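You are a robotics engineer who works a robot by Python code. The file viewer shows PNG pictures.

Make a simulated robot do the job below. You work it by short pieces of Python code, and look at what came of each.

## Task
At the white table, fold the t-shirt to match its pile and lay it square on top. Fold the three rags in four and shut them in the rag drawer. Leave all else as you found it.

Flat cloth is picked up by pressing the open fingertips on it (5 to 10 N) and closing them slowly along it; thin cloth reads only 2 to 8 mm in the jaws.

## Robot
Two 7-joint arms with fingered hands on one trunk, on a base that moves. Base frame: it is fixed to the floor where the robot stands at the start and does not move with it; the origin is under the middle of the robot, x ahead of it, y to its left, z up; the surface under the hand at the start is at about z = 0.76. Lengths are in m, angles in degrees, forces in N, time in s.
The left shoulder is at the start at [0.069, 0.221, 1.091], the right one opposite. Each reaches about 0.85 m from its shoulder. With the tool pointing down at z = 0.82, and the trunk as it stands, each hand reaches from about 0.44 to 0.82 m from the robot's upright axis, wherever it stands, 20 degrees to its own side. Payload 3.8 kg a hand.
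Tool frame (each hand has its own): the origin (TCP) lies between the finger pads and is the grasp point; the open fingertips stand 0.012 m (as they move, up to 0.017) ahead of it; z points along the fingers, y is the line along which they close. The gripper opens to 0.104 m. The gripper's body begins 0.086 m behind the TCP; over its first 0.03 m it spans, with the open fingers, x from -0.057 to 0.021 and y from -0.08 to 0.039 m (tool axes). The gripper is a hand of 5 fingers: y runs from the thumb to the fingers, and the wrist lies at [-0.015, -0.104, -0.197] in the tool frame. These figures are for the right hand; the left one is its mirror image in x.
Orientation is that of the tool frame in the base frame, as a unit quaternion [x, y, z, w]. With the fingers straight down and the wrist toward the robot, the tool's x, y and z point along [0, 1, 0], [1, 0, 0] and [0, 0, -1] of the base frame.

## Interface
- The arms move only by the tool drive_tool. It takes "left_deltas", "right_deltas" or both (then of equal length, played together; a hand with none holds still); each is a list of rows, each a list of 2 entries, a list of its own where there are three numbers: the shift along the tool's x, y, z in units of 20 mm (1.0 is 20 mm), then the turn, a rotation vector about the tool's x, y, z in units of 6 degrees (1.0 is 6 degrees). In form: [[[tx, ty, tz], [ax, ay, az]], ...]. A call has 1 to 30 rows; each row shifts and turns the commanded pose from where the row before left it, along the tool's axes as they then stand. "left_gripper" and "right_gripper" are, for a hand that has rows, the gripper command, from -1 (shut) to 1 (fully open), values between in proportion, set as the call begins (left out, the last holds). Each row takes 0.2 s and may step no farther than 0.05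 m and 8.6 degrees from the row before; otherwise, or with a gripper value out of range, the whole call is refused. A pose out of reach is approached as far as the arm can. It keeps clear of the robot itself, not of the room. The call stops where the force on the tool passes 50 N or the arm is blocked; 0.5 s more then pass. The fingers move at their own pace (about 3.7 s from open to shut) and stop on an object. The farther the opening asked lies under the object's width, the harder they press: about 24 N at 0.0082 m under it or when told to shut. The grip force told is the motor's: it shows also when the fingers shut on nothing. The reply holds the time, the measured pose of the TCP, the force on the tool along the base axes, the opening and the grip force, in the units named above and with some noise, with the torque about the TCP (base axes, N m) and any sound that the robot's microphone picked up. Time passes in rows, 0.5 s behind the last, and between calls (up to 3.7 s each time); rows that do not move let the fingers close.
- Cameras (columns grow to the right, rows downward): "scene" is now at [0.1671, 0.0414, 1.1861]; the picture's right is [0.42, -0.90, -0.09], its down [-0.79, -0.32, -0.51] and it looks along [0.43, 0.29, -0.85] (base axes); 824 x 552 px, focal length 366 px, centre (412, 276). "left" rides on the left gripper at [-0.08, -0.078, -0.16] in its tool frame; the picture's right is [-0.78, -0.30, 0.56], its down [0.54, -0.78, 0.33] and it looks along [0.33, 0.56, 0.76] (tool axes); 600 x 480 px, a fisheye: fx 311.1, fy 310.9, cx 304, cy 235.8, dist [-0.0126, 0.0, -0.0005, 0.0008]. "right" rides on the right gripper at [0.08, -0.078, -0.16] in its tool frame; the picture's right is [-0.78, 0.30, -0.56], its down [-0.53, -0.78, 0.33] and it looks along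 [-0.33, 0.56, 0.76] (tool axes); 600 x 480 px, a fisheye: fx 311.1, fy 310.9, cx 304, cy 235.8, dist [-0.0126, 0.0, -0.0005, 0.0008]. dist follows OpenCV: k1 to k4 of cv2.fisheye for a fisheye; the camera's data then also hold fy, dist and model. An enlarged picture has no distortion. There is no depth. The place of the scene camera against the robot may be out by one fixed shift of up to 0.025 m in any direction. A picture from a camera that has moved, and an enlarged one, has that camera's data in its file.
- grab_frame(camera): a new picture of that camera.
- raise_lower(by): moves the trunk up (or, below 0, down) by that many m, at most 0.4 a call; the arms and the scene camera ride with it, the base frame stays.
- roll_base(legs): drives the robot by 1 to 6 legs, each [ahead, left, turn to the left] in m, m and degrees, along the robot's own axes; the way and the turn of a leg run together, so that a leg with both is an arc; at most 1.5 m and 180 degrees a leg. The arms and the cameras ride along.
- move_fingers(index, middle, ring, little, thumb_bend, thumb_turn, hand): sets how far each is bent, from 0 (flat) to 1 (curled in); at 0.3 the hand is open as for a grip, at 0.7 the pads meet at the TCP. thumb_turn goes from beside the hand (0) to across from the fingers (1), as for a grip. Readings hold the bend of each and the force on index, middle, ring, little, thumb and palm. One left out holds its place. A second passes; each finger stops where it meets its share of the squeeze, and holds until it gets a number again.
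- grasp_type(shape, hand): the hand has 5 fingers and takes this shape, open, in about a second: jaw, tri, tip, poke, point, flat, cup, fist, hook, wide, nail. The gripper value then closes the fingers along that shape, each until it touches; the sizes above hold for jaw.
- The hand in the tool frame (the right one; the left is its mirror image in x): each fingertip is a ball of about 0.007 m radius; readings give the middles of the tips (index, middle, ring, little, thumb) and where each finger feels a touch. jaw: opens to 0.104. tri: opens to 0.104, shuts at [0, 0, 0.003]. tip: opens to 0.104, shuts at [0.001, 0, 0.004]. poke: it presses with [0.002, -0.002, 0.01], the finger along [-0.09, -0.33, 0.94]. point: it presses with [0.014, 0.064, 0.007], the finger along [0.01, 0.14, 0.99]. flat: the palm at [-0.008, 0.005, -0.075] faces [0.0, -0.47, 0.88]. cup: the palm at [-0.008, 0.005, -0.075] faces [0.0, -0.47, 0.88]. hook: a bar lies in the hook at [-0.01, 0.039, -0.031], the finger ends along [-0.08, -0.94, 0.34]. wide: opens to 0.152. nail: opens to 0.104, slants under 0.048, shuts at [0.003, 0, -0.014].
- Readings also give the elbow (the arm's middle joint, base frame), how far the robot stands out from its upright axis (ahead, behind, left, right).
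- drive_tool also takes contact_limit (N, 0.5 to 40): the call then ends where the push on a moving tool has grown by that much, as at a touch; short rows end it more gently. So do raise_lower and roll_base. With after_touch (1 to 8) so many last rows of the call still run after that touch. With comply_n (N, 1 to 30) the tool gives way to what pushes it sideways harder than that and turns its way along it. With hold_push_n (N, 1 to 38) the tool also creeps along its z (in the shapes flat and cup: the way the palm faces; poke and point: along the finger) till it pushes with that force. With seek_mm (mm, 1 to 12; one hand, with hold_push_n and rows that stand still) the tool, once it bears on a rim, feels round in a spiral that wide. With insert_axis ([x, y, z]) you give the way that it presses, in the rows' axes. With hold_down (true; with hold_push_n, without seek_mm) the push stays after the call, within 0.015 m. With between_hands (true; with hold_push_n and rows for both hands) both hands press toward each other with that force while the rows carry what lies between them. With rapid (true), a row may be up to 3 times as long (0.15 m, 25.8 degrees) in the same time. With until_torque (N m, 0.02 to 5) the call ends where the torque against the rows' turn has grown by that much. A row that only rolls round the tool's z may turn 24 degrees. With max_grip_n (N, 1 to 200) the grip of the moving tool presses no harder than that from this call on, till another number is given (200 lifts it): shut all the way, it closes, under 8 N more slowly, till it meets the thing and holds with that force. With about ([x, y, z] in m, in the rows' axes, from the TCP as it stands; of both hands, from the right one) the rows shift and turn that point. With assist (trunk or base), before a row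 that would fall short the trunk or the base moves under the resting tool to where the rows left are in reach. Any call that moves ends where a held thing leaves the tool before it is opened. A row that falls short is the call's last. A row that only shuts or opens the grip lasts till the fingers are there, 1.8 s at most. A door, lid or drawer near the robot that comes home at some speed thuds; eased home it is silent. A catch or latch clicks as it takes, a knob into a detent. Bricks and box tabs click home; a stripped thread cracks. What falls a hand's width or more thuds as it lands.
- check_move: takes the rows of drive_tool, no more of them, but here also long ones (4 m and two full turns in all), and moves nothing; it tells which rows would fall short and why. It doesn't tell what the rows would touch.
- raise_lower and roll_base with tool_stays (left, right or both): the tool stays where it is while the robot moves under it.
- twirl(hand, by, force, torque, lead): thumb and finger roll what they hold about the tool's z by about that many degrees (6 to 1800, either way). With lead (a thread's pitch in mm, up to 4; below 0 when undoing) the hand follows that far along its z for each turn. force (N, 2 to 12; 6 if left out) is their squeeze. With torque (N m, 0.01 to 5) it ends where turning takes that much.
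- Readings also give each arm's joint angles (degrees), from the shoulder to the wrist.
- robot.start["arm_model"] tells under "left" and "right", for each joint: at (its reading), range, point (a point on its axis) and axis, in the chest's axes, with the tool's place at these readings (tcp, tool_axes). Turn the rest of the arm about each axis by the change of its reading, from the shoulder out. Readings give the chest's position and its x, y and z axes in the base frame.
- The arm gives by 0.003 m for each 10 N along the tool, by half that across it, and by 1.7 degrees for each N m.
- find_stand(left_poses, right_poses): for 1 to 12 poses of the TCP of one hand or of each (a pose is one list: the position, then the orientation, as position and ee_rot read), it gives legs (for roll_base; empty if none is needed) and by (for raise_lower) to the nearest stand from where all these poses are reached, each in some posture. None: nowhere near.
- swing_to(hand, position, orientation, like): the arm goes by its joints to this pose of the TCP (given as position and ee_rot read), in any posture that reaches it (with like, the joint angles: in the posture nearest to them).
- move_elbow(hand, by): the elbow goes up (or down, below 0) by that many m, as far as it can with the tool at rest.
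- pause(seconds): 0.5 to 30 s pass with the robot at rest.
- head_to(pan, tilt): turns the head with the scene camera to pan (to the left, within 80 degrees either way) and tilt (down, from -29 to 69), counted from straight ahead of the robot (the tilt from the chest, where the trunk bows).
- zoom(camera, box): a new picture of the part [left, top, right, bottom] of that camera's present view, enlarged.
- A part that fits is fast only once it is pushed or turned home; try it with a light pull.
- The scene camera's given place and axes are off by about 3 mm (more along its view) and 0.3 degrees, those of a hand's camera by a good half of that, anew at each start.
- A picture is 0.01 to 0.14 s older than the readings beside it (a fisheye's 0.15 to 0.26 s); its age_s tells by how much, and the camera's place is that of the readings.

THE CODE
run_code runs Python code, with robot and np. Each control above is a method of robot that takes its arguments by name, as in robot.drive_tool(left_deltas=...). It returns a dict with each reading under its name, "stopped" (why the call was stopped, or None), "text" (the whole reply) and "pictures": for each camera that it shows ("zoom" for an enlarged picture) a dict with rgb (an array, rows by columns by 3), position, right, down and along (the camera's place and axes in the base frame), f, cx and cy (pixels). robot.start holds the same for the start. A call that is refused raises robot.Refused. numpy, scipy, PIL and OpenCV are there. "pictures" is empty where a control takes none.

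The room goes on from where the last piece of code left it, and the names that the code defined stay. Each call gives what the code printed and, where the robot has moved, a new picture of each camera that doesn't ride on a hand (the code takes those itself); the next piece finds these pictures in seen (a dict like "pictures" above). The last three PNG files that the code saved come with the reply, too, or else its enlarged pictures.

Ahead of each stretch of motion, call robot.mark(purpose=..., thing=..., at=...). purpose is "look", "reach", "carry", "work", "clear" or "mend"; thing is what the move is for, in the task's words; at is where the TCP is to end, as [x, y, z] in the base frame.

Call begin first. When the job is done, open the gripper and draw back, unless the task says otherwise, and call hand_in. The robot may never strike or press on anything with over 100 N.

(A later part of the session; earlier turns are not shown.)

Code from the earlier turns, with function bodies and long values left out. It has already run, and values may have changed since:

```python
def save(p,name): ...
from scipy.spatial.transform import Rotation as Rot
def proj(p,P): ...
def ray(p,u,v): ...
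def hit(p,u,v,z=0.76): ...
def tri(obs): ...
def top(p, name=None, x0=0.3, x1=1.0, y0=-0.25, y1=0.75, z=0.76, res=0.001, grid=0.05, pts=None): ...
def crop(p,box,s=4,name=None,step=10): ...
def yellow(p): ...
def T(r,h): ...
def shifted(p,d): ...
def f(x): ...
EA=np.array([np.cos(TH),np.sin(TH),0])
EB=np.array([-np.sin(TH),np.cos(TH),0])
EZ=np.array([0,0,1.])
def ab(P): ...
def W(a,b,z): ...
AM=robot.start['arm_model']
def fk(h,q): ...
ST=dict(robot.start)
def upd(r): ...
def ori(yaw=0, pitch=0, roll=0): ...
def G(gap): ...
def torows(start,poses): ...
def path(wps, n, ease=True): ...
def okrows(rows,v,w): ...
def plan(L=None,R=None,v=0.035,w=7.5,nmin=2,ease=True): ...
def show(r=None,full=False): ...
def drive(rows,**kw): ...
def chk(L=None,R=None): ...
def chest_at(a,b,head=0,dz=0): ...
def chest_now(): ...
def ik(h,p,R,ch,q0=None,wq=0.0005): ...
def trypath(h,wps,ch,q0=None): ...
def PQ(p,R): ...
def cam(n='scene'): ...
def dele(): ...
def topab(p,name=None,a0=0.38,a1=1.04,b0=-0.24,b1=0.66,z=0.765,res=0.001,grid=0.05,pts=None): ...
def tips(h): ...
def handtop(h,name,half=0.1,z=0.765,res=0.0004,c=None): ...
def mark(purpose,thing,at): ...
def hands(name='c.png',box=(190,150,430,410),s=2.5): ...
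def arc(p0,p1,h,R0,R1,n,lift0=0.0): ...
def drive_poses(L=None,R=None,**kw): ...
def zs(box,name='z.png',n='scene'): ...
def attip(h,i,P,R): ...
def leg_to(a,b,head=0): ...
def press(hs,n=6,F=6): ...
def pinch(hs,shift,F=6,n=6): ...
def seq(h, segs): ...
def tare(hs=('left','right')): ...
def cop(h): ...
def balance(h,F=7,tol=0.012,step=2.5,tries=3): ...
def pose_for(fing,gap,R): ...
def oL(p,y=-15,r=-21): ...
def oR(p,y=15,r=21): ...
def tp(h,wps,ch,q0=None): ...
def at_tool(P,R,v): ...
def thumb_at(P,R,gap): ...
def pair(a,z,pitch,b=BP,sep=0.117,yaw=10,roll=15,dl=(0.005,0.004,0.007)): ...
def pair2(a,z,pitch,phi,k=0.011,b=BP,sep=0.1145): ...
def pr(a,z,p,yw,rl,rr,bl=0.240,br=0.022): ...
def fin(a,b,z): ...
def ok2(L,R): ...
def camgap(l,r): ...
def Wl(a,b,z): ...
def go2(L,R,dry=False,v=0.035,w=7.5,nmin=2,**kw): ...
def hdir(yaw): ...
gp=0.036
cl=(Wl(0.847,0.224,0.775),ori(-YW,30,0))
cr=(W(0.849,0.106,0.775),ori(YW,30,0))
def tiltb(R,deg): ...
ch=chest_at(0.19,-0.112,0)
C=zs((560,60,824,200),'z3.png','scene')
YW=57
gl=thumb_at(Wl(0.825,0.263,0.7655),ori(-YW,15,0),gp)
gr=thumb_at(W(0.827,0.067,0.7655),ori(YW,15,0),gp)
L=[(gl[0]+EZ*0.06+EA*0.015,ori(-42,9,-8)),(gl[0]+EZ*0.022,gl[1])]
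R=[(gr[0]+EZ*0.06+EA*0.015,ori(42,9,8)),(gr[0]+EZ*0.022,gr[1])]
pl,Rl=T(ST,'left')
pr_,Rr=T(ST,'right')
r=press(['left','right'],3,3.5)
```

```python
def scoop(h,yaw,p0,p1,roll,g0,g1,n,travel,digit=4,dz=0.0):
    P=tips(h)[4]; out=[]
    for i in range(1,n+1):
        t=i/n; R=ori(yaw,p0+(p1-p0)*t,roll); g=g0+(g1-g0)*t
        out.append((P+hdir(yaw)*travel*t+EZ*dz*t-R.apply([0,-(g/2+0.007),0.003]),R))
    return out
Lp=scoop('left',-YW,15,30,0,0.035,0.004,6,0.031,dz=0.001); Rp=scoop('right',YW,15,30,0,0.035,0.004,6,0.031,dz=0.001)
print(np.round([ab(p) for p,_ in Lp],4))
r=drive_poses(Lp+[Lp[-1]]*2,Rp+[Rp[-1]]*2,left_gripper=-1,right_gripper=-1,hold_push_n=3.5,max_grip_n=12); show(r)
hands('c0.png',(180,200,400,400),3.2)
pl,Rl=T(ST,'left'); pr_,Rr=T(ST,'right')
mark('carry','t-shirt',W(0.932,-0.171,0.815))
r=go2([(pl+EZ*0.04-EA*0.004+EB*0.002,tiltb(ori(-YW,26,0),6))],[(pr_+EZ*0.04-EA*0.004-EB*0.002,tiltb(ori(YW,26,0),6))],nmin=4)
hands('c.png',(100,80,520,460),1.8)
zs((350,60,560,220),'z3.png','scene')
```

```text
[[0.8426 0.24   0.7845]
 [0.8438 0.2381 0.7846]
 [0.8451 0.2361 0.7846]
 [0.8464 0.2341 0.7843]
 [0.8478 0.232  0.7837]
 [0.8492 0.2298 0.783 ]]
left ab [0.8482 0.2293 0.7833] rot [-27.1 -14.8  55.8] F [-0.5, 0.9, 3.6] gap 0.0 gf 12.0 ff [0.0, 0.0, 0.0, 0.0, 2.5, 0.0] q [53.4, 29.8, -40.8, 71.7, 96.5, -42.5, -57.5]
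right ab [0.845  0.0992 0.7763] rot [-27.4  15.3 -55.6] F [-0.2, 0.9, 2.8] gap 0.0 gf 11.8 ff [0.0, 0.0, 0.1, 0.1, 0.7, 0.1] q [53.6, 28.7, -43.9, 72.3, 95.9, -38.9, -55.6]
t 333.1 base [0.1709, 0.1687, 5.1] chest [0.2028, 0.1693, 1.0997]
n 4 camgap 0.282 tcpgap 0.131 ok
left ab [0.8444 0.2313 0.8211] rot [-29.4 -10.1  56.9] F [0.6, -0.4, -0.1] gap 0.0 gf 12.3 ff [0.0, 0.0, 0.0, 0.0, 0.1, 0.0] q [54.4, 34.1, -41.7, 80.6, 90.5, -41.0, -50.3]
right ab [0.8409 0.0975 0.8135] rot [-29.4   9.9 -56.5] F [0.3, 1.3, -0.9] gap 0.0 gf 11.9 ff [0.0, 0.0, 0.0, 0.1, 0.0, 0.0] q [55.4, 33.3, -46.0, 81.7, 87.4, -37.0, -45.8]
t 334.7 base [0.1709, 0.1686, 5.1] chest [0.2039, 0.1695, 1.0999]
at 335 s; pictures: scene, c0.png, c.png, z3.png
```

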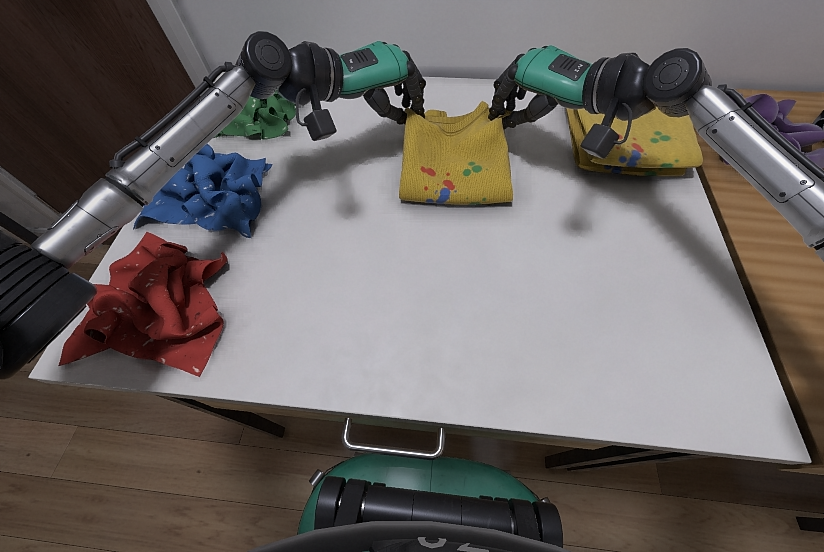

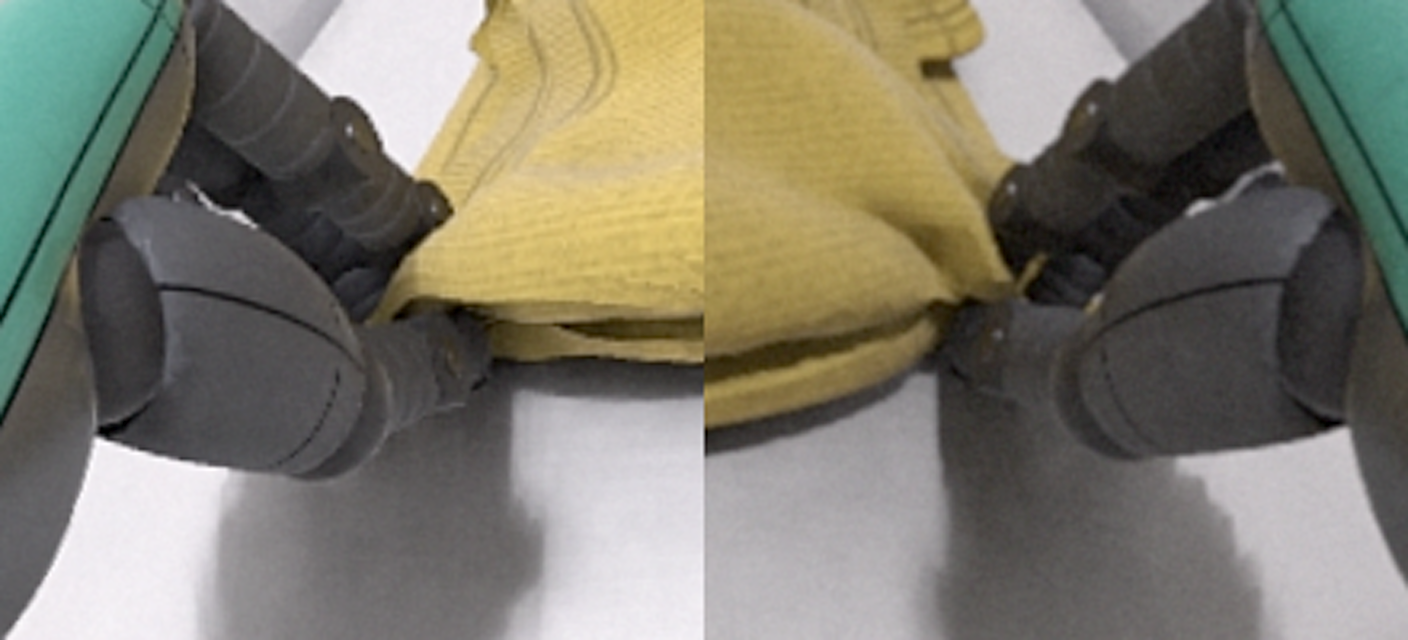

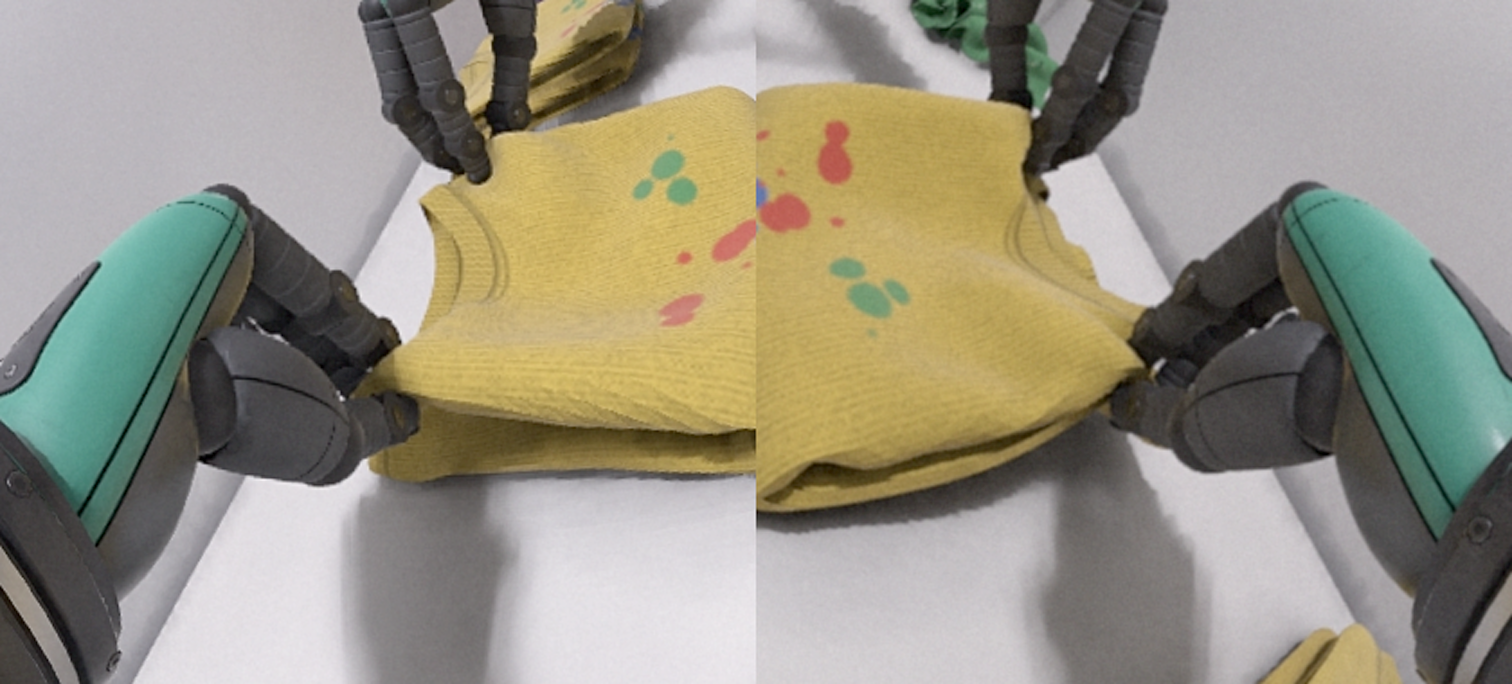

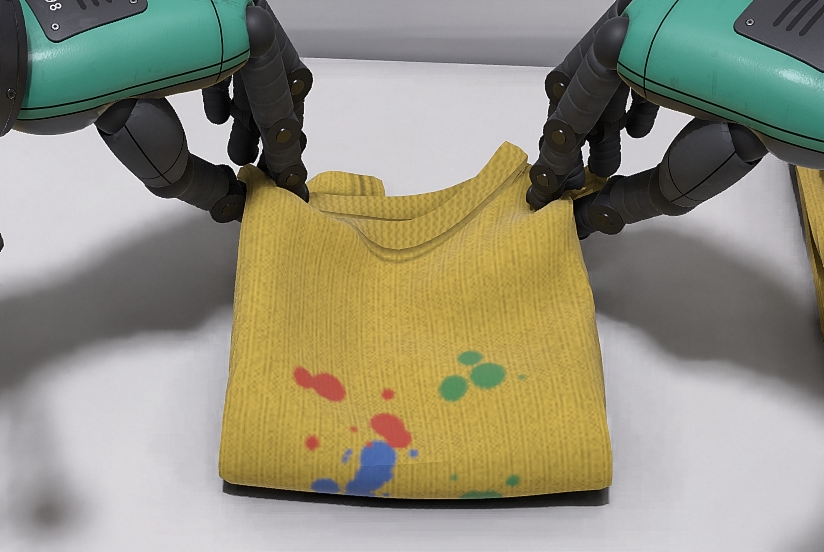

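```python
A=zs((240,230,520,420),'z1.png','left')
handtop('left','h1.png',0.11,0.777,0.0003,c=(0.80,0.23))
print(np.round([ab(t) for t in tips('left')],4))
B=zs((150,110,290,250),'z2.png','right')
```

```text
[[0.8426 0.222  0.818 ]
 [0.8576 0.2322 0.8194]
 [0.8683 0.2464 0.8232]
 [0.8771 0.2568 0.8368]
 [0.8409 0.2387 0.8131]]
at 335 s; pictures: z1.png, h1.png, z2.png
```

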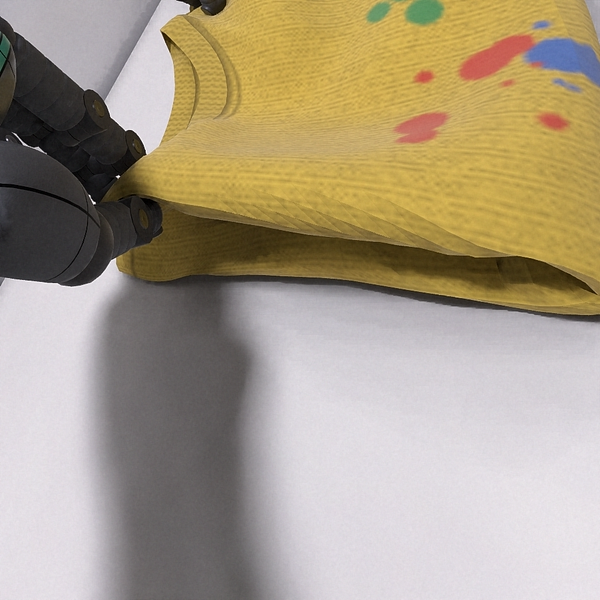

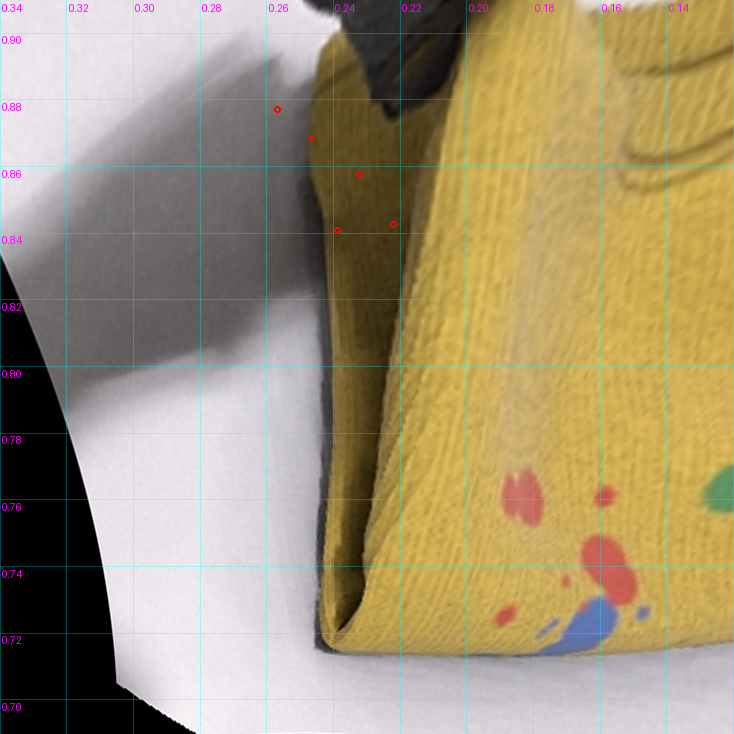

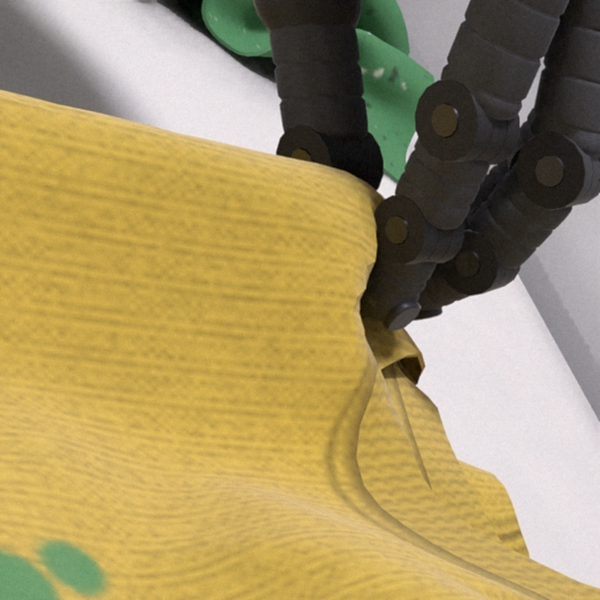

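```python
mark('mend','t-shirt',W(0.852,0.228,0.785))
pl,Rl=T(ST,'left')
Rn=ori(-63,20,0)
r=go2([(W(0.853,0.223,0.803),Rn)],None,nmin=3)
gp=0.042
P1=thumb_at(W(0.836,0.258,0.797),ori(-65,13,0),gp); P2=thumb_at(W(0.837,0.2545,0.7765),ori(-65,13,0),gp)
print(ab(P1[0]),ab(P2[0]))
Lp=seq('left',[([P1],7),([P2],4)])
r=drive_poses(Lp,None,left_gripper=G(gp)); show(r)
print(np.round([ab(t) for t in tips('left')],4))
hands('c.png',(180,200,400,400),3.2)
zs((350,60,560,220),'z3.png','scene')
handtop('left','h1.png',0.07,0.777,0.0002)
```

```text
n 3 camgap 0.280 tcpgap 0.127 ok
left ab [0.8535 0.2229 0.8025] rot [-17.9 -11.2  62.4] F [0.1, -0.3, 0.2] gap 0.0 gf 11.7 ff [0.1, 0.1, 0.0, 0.0, 0.0, 0.0] q [63.7, 27.0, -45.7, 65.8, 91.5, -53.7, -52.2]
right ab [0.8416 0.098  0.814 ] rot [-29.4   9.9 -56.5] F [0.3, 1.5, -0.8] gap 0.0 gf 12.3 ff [0.0, 0.1, 0.0, 0.0, 0.0, 0.1] q [55.5, 33.2, -46.0, 81.6, 87.4, -37.1, -45.7]
t 336.4 base [0.1709, 0.1686, 5.1] chest [0.2042, 0.1694, 1.0999]
[0.84724482 0.23388541 0.80622174] [0.84824482 0.23038541 0.78572174]
left ab [0.8481 0.2311 0.7862] rot [-11.6  -7.3  64.8] F [0.3, -0.2, -0.1] gap 0.0422 gf 0.1 ff [0.0, 0.0, 0.0, 0.0, 0.1, 0.0] q [66.5, 25.9, -48.8, 62.9, 88.0, -58.0, -51.0]
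right ab [0.8415 0.0981 0.8141] rot [-29.4   9.9 -56.5] F [0.3, 1.3, -0.7] gap 0.0 gf 12.2 ff [0.0, 0.1, 0.1, 0.0, 0.1, 0.1] q [55.5, 33.2, -46.0, 81.6, 87.4, -37.1, -45.7]
t 339.1 base [0.1709, 0.1686, 5.1] chest [0.204, 0.1697, 1.0999]
[[0.8541 0.2029 0.7889]
 [0.8699 0.2101 0.7889]
 [0.885  0.2177 0.7931]
 [0.8991 0.2241 0.8055]
 [0.8366 0.2559 0.7757]]
at 339 s; pictures: scene, c.png, z3.png, h1.png
```

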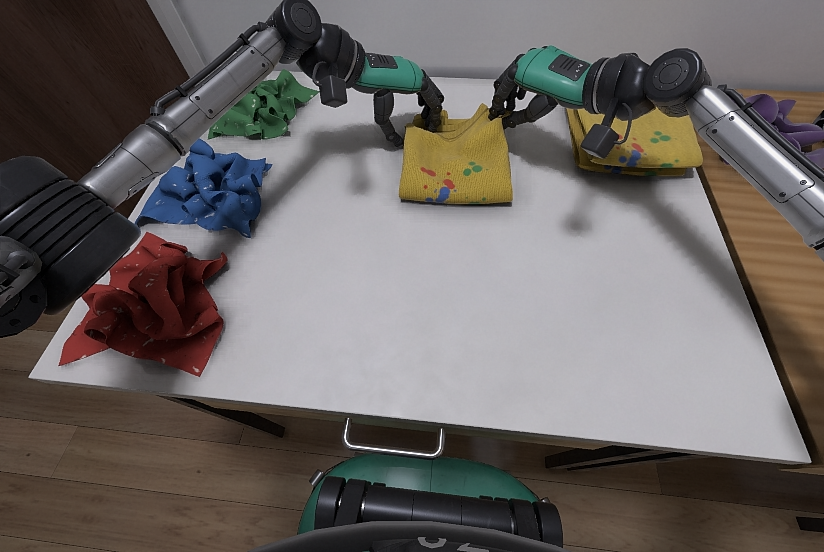

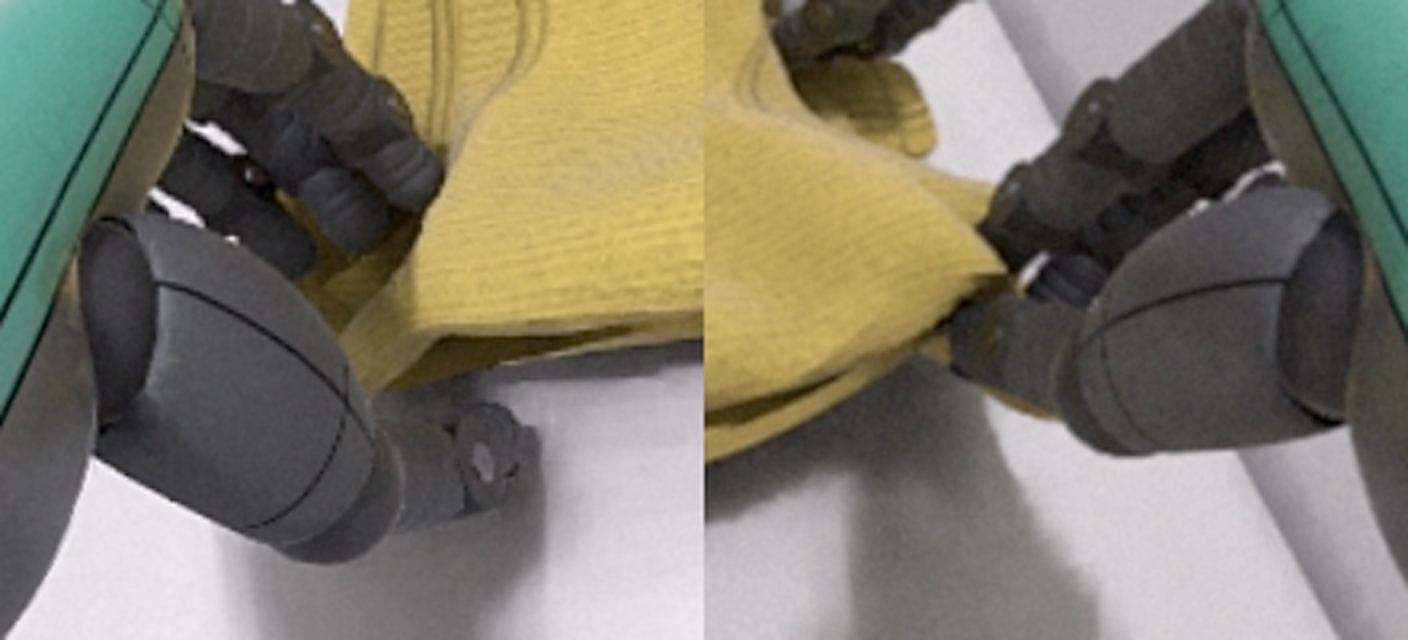

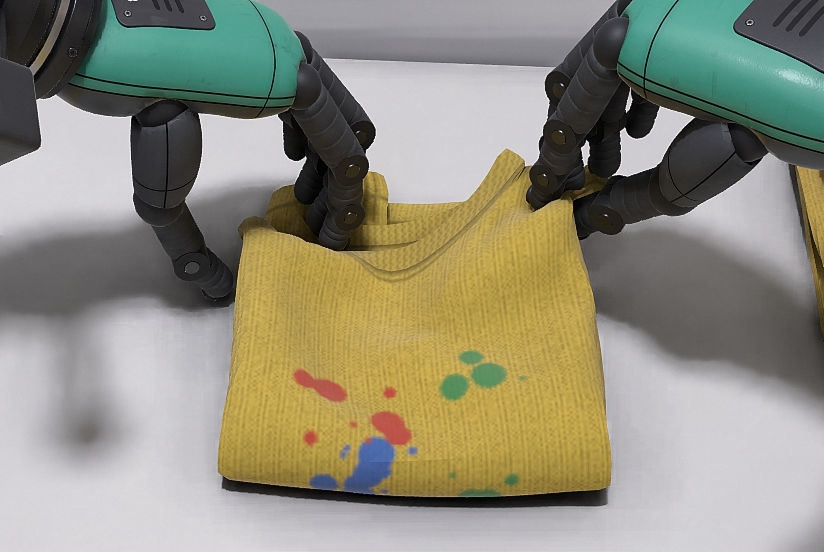

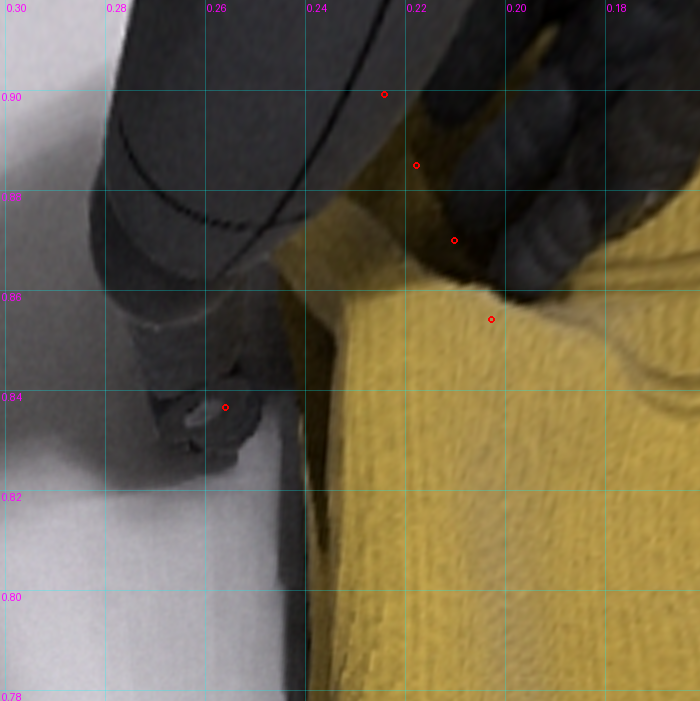

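```python
r=press(['left'],3,4); show(r)
Lp=scoop('left',-65,13,27,0,0.042,0.004,7,0.038,dz=0.0005)
r=drive_poses(Lp+[Lp[-1]]*2,None,left_gripper=-1,hold_push_n=4,max_grip_n=12); show(r)
A=zs((230,220,400,390),'z0.png','left')
pl,Rl=T(ST,'left')
r=go2([(pl+EZ*0.038-EA*0.002+EB*0.006,tiltb(ori(-62,25,0),6))],None,nmin=4)
hands('c.png',(100,80,520,460),1.8)
zs((350,60,560,220),'z3.png','scene')
```

```text
left ab [0.8485 0.2307 0.7843] rot [-11.7  -7.2  64.7] F [-0.8, 1.1, 5.5] gap 0.0426 gf 0.1 ff [0.0, 0.0, 0.0, 0.0, 5.4, 0.1] q [66.5, 25.6, -48.8, 62.3, 88.0, -57.9, -51.3]
right ab [0.8409 0.0981 0.8143] rot [-29.4   9.9 -56.5] F [0.2, 1.2, -0.8] gap 0.0 gf 12.0 ff [0.1, 0.0, 0.0, 0.0, 0.1, 0.1] q [55.5, 33.2, -46.0, 81.5, 87.4, -37.1, -45.7]
t 340.1 base [0.1709, 0.1687, 5.1] chest [0.203, 0.1696, 1.0996]
left ab [0.8554 0.2149 0.7843] rot [-23.9 -15.3  63.7] F [0.8, -0.6, 4.6] gap 0.0 gf 4.4 ff [0.1, 0.0, 0.1, 0.1, 2.4, 0.2] q [59.4, 23.6, -40.3, 60.7, 97.8, -52.9, -65.1]
right ab [0.8412 0.0979 0.8143] rot [-29.4   9.9 -56.5] F [0.2, 1.5, -0.7] gap 0.0 gf 12.2 ff [0.0, 0.0, 0.1, 0.1, 0.1, 0.1] q [55.5, 33.2, -46.0, 81.6, 87.4, -37.1, -45.7]
t 342.4 base [0.1709, 0.1686, 5.1] chest [0.2033, 0.1695, 1.0996]
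n 4 camgap 0.282 tcpgap 0.121 ok
left ab [0.8529 0.2214 0.8197] rot [-27.9 -10.4  61.7] F [0.1, -0.2, 0.3] gap 0.0 gf 12.3 ff [0.1, 0.0, 0.1, 0.1, 0.1, 0.0] q [57.3, 29.2, -40.3, 73.5, 92.1, -47.5, -56.9]
right ab [0.8414 0.0978 0.8139] rot [-29.4   9.9 -56.5] F [0.3, 1.5, -0.4] gap 0.0 gf 11.7 ff [0.0, 0.0, 0.0, 0.0, 0.0, 0.1] q [55.5, 33.2, -46.0, 81.5, 87.5, -37.1, -45.8]
t 344.2 base [0.1709, 0.1686, 5.1] chest [0.2033, 0.1696, 1.0997]
at 344 s; pictures: scene, z0.png, c.png, z3.png
```

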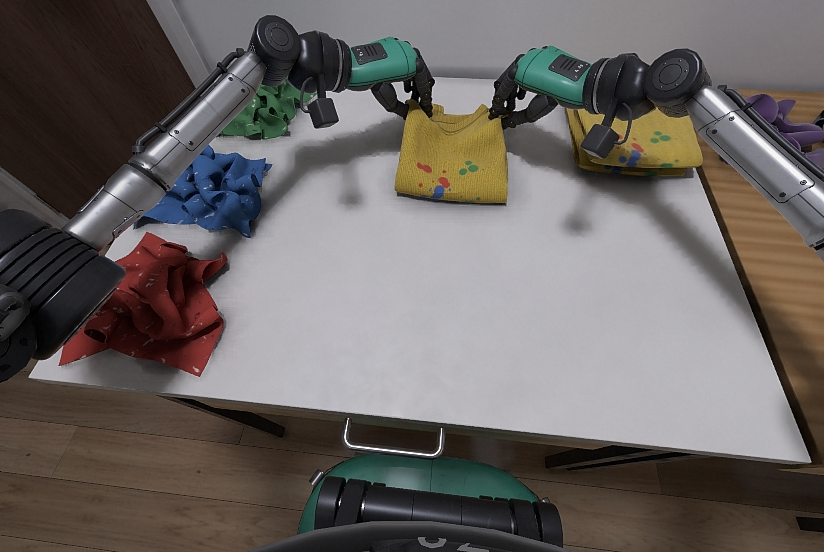

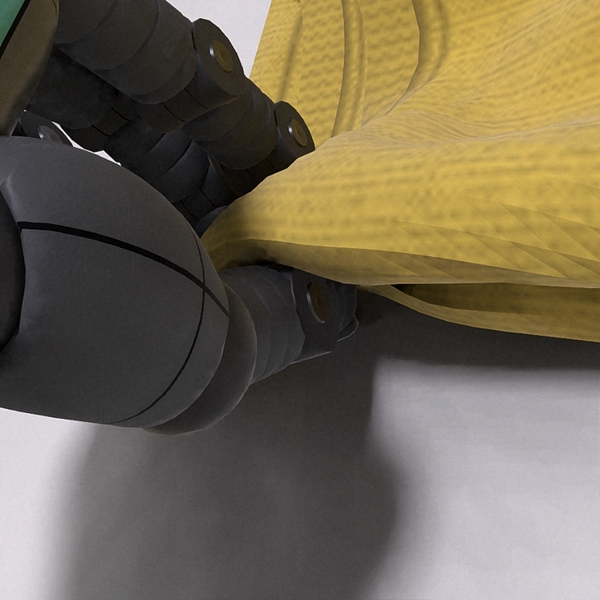

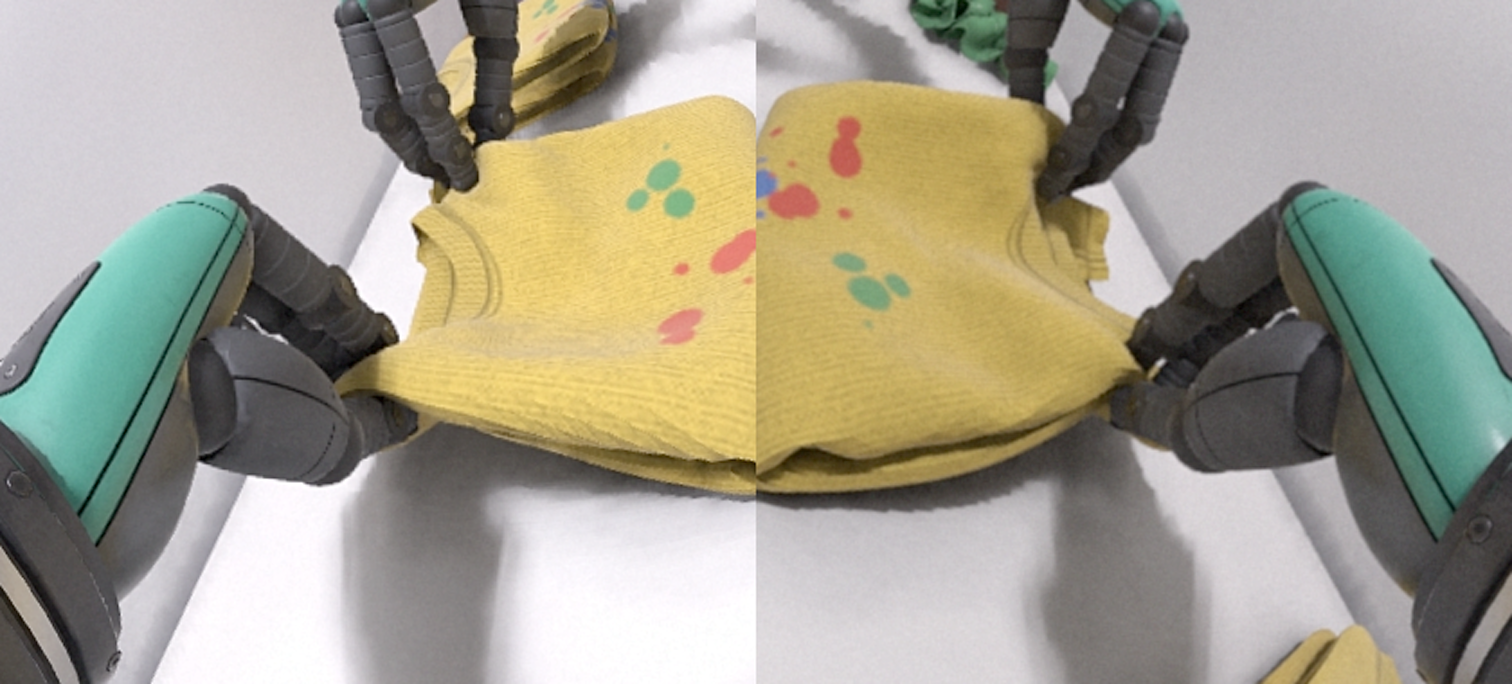

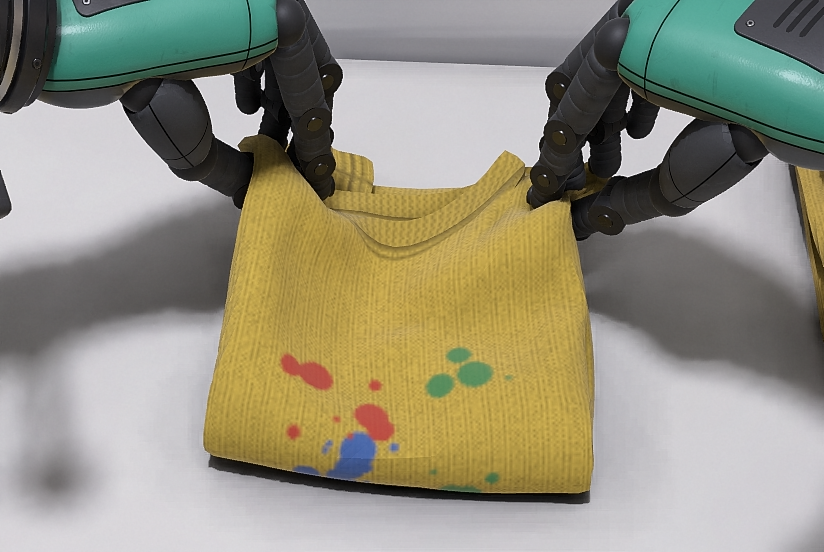

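```python
mark('carry','t-shirt',W(0.932,-0.171,0.815))
L=[(W(0.832,0.225,0.855),tiltb(ori(-60,21,0),17)),(W(0.803,0.228,0.886),tiltb(ori(-59,17,0),28))]
R=[(W(0.826,0.098,0.85),tiltb(ori(57,21,0),17)),(W(0.802,0.099,0.881),tiltb(ori(57,17,0),28))]
r=go2(L,R,v=0.025)
hands('c.png',(20,60,580,470),1.4)
A=zs((350,60,600,240),'z3.png','scene'); topab(A,'t3.png',0.62,0.94,-0.06,0.30,0.775,0.0004,0.02)
```

```text
n 5 camgap 0.250 tcpgap 0.125 ok
left ab [0.8038 0.2277 0.8863] rot [-40.9   5.9  60.2] F [0.3, -0.6, -0.3] gap 0.0 gf 12.1 ff [0.1, 0.0, 0.1, 0.0, 0.0, 0.1] q [49.2, 44.0, -40.5, 105.2, 68.4, -33.9, -36.6]
right ab [0.8024 0.0987 0.8814] rot [-40.5  -5.5 -58.3] F [0.2, 2.1, -0.8] gap 0.0 gf 12.6 ff [0.0, 0.1, 0.0, 0.0, 0.0, 0.0] q [51.3, 42.8, -45.3, 106.1, 58.3, -31.9, -25.1]
t 345.8 base [0.1709, 0.1686, 5.1] chest [0.2036, 0.1696, 1.1001]
at 346 s; pictures: scene, c.png, z3.png, t3.png
```

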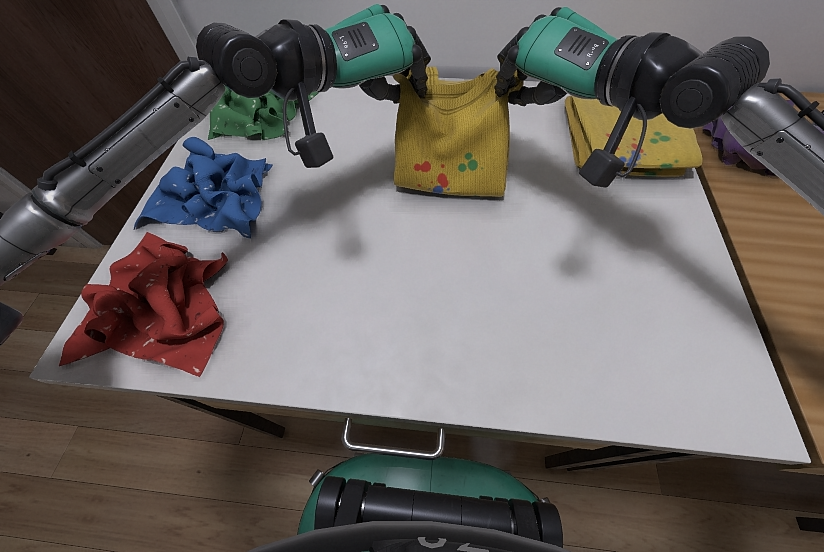

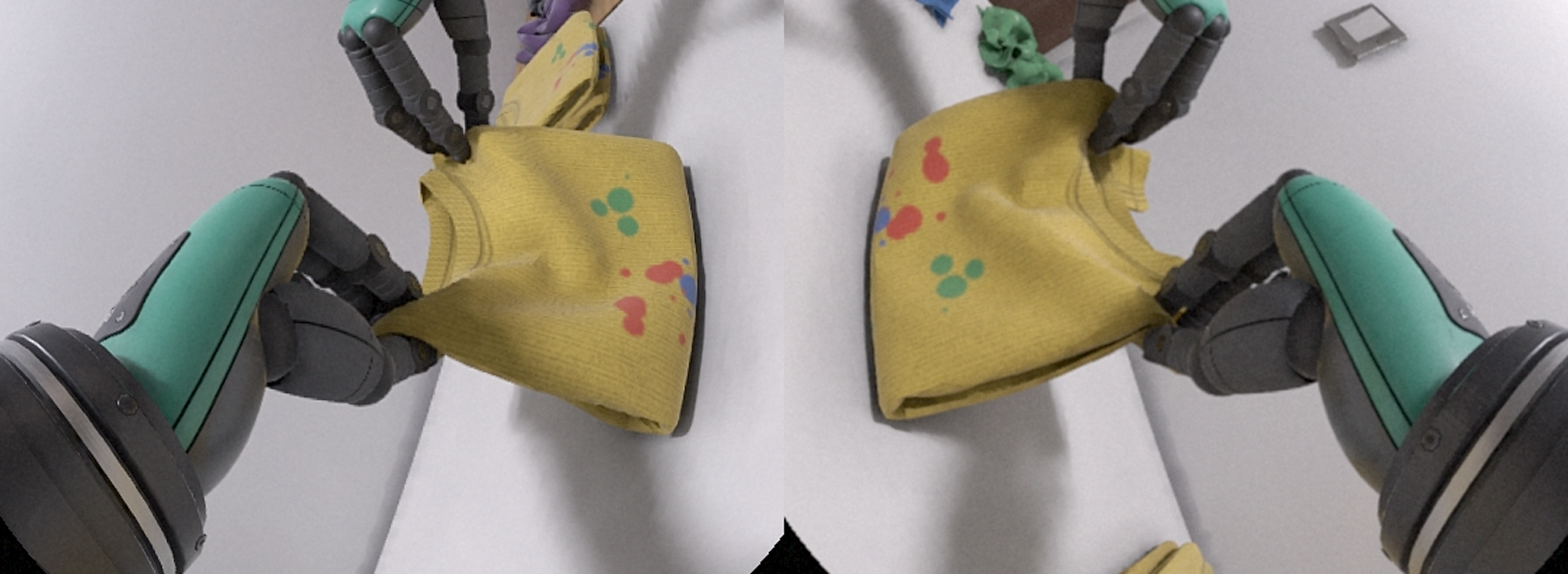

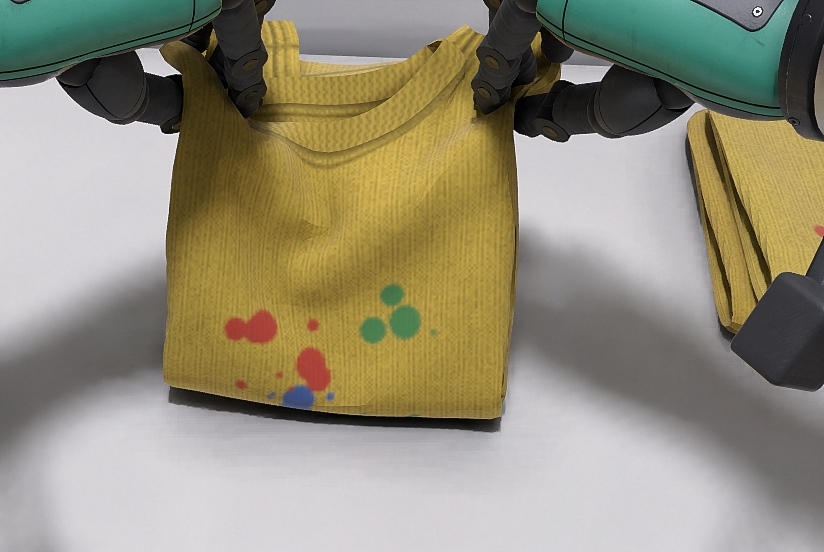

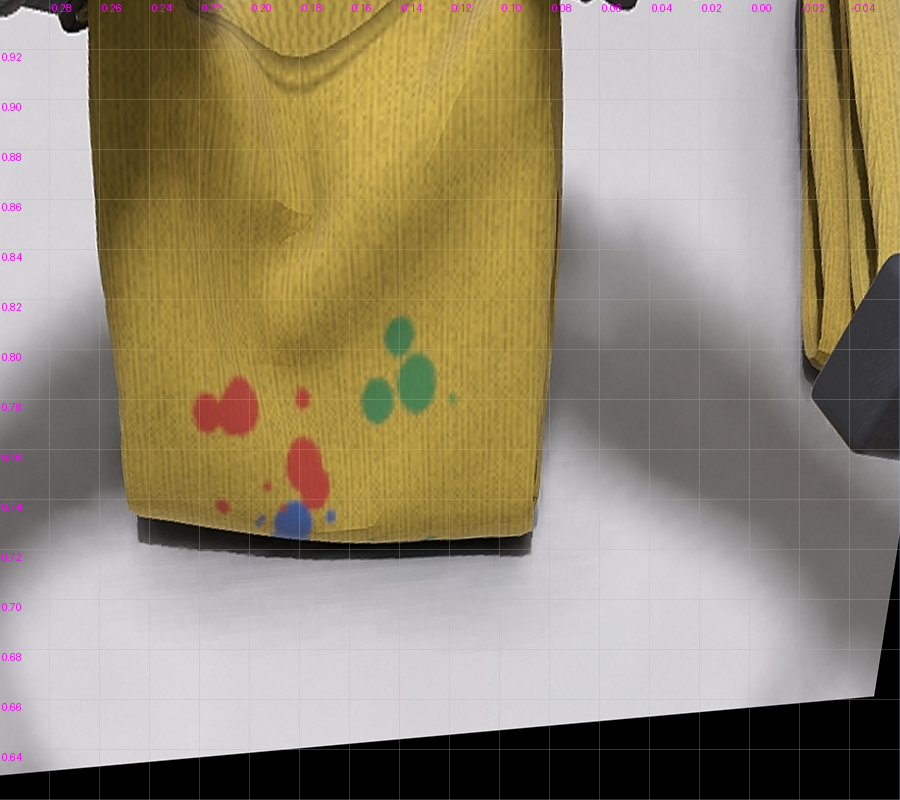

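```python
print([k for k in ST if 'elbow' in k], [np.round(ab(np.array(ST[k])),3) for k in ST if 'elbow' in k])
p_,R_=T(ST,'right'); print('cam',np.round(ab(p_+R_.apply([0.08,-0.078,-0.16])),3),'wrist',np.round(ab(p_+R_.apply([-0.015,-0.104,-0.197])),3))
bn=ab(np.array(ST['robot x, y, heading'][:2]+[0])); print(bn)
if ab(np.array(ST['right_elbow']))[2]>0.95:
    r=upd(robot.roll_base(legs=[leg_to(bn[0]-0.025,bn[1]-0.04,0),[0,-0.238,0]])); show(r)
    hands('c.png',(20,60,580,470),1.4)
    A=zs((340,60,590,240),'z3.png','scene'); topab(A,'t3.png',0.62,0.94,-0.28,0.08,0.775,0.0004,0.02)
```

```text
['left_elbow', 'right_elbow'] [array([0.408, 0.561, 0.928]), array([ 0.419, -0.252,  0.929])]
cam [0.624 0.041 0.936] wrist [ 0.665 -0.041  0.989]
[0.18494413 0.15306351 0.        ]
at 346 s; pictures: none, as the robot has not moved
```

```python
r=upd(robot.move_elbow(hand='right',by=0.06)); show(r); print(np.round(ab(np.array(ST['right_elbow'])),3))
if ab(np.array(ST['right_elbow']))[2]>0.96:
    r=upd(robot.roll_base(legs=[leg_to(bn[0]-0.025,bn[1]-0.04,0),[0,-0.238,0]])); show(r)
    hands('c.png',(20,60,580,470),1.4)
    A=zs((340,60,590,240),'z3.png','scene'); topab(A,'t3.png',0.62,0.94,-0.28,0.08,0.775,0.0004,0.02)
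```

```text
left ab [0.8036 0.2276 0.8865] rot [-40.9   5.9  60.2] F [0.4, -0.2, -0.2] gap 0.0 gf 12.0 ff [0.1, 0.0, 0.1, 0.0, 0.0, 0.0] q [49.3, 44.0, -40.5, 105.2, 68.4, -34.0, -36.6]
right ab [0.8021 0.0993 0.8814] rot [-41.   -5.9 -58.1] F [0.2, 2.0, -1.1] gap 0.0 gf 11.9 ff [0.1, 0.0, 0.0, 0.0, 0.0, 0.0] q [68.9, 50.9, -67.8, 106.3, 53.5, -20.6, -7.8]
t 347.6 base [0.171, 0.1687, 5.1] chest [0.2033, 0.1696, 1.0998]
[ 0.435 -0.279  0.989]
STOPPED stopped in leg 2: the robot was blocked (the scanner: something stands in the base's way); the commanded pose is now the measured one
left ab [7.789e-01 7.000e-04 8.862e-01] rot [-40.9   5.7  60.4] F [0.3, -0.3, -0.4] gap 0.0 gf 12.3 ff [0.0, 0.1, 0.1, 0.0, 0.0, 0.0] q [49.3, 44.0, -40.5, 105.2, 68.4, -34.0, -36.6]
right ab [ 0.7774 -0.1278  0.8808] rot [-41.   -5.9 -58.1] F [0.0, 2.1, -0.9] gap 0.0 gf 12.5 ff [0.0, 0.0, 0.1, 0.0, 0.0, 0.0] q [68.8, 50.9, -67.8, 106.3, 53.7, -20.6, -8.0]
t 354.2 base [0.1703, -0.0614, 5.1] chest [0.199, -0.0589, 1.0997]
at 354 s; pictures: scene, c.png, z3.png, t3.png
```

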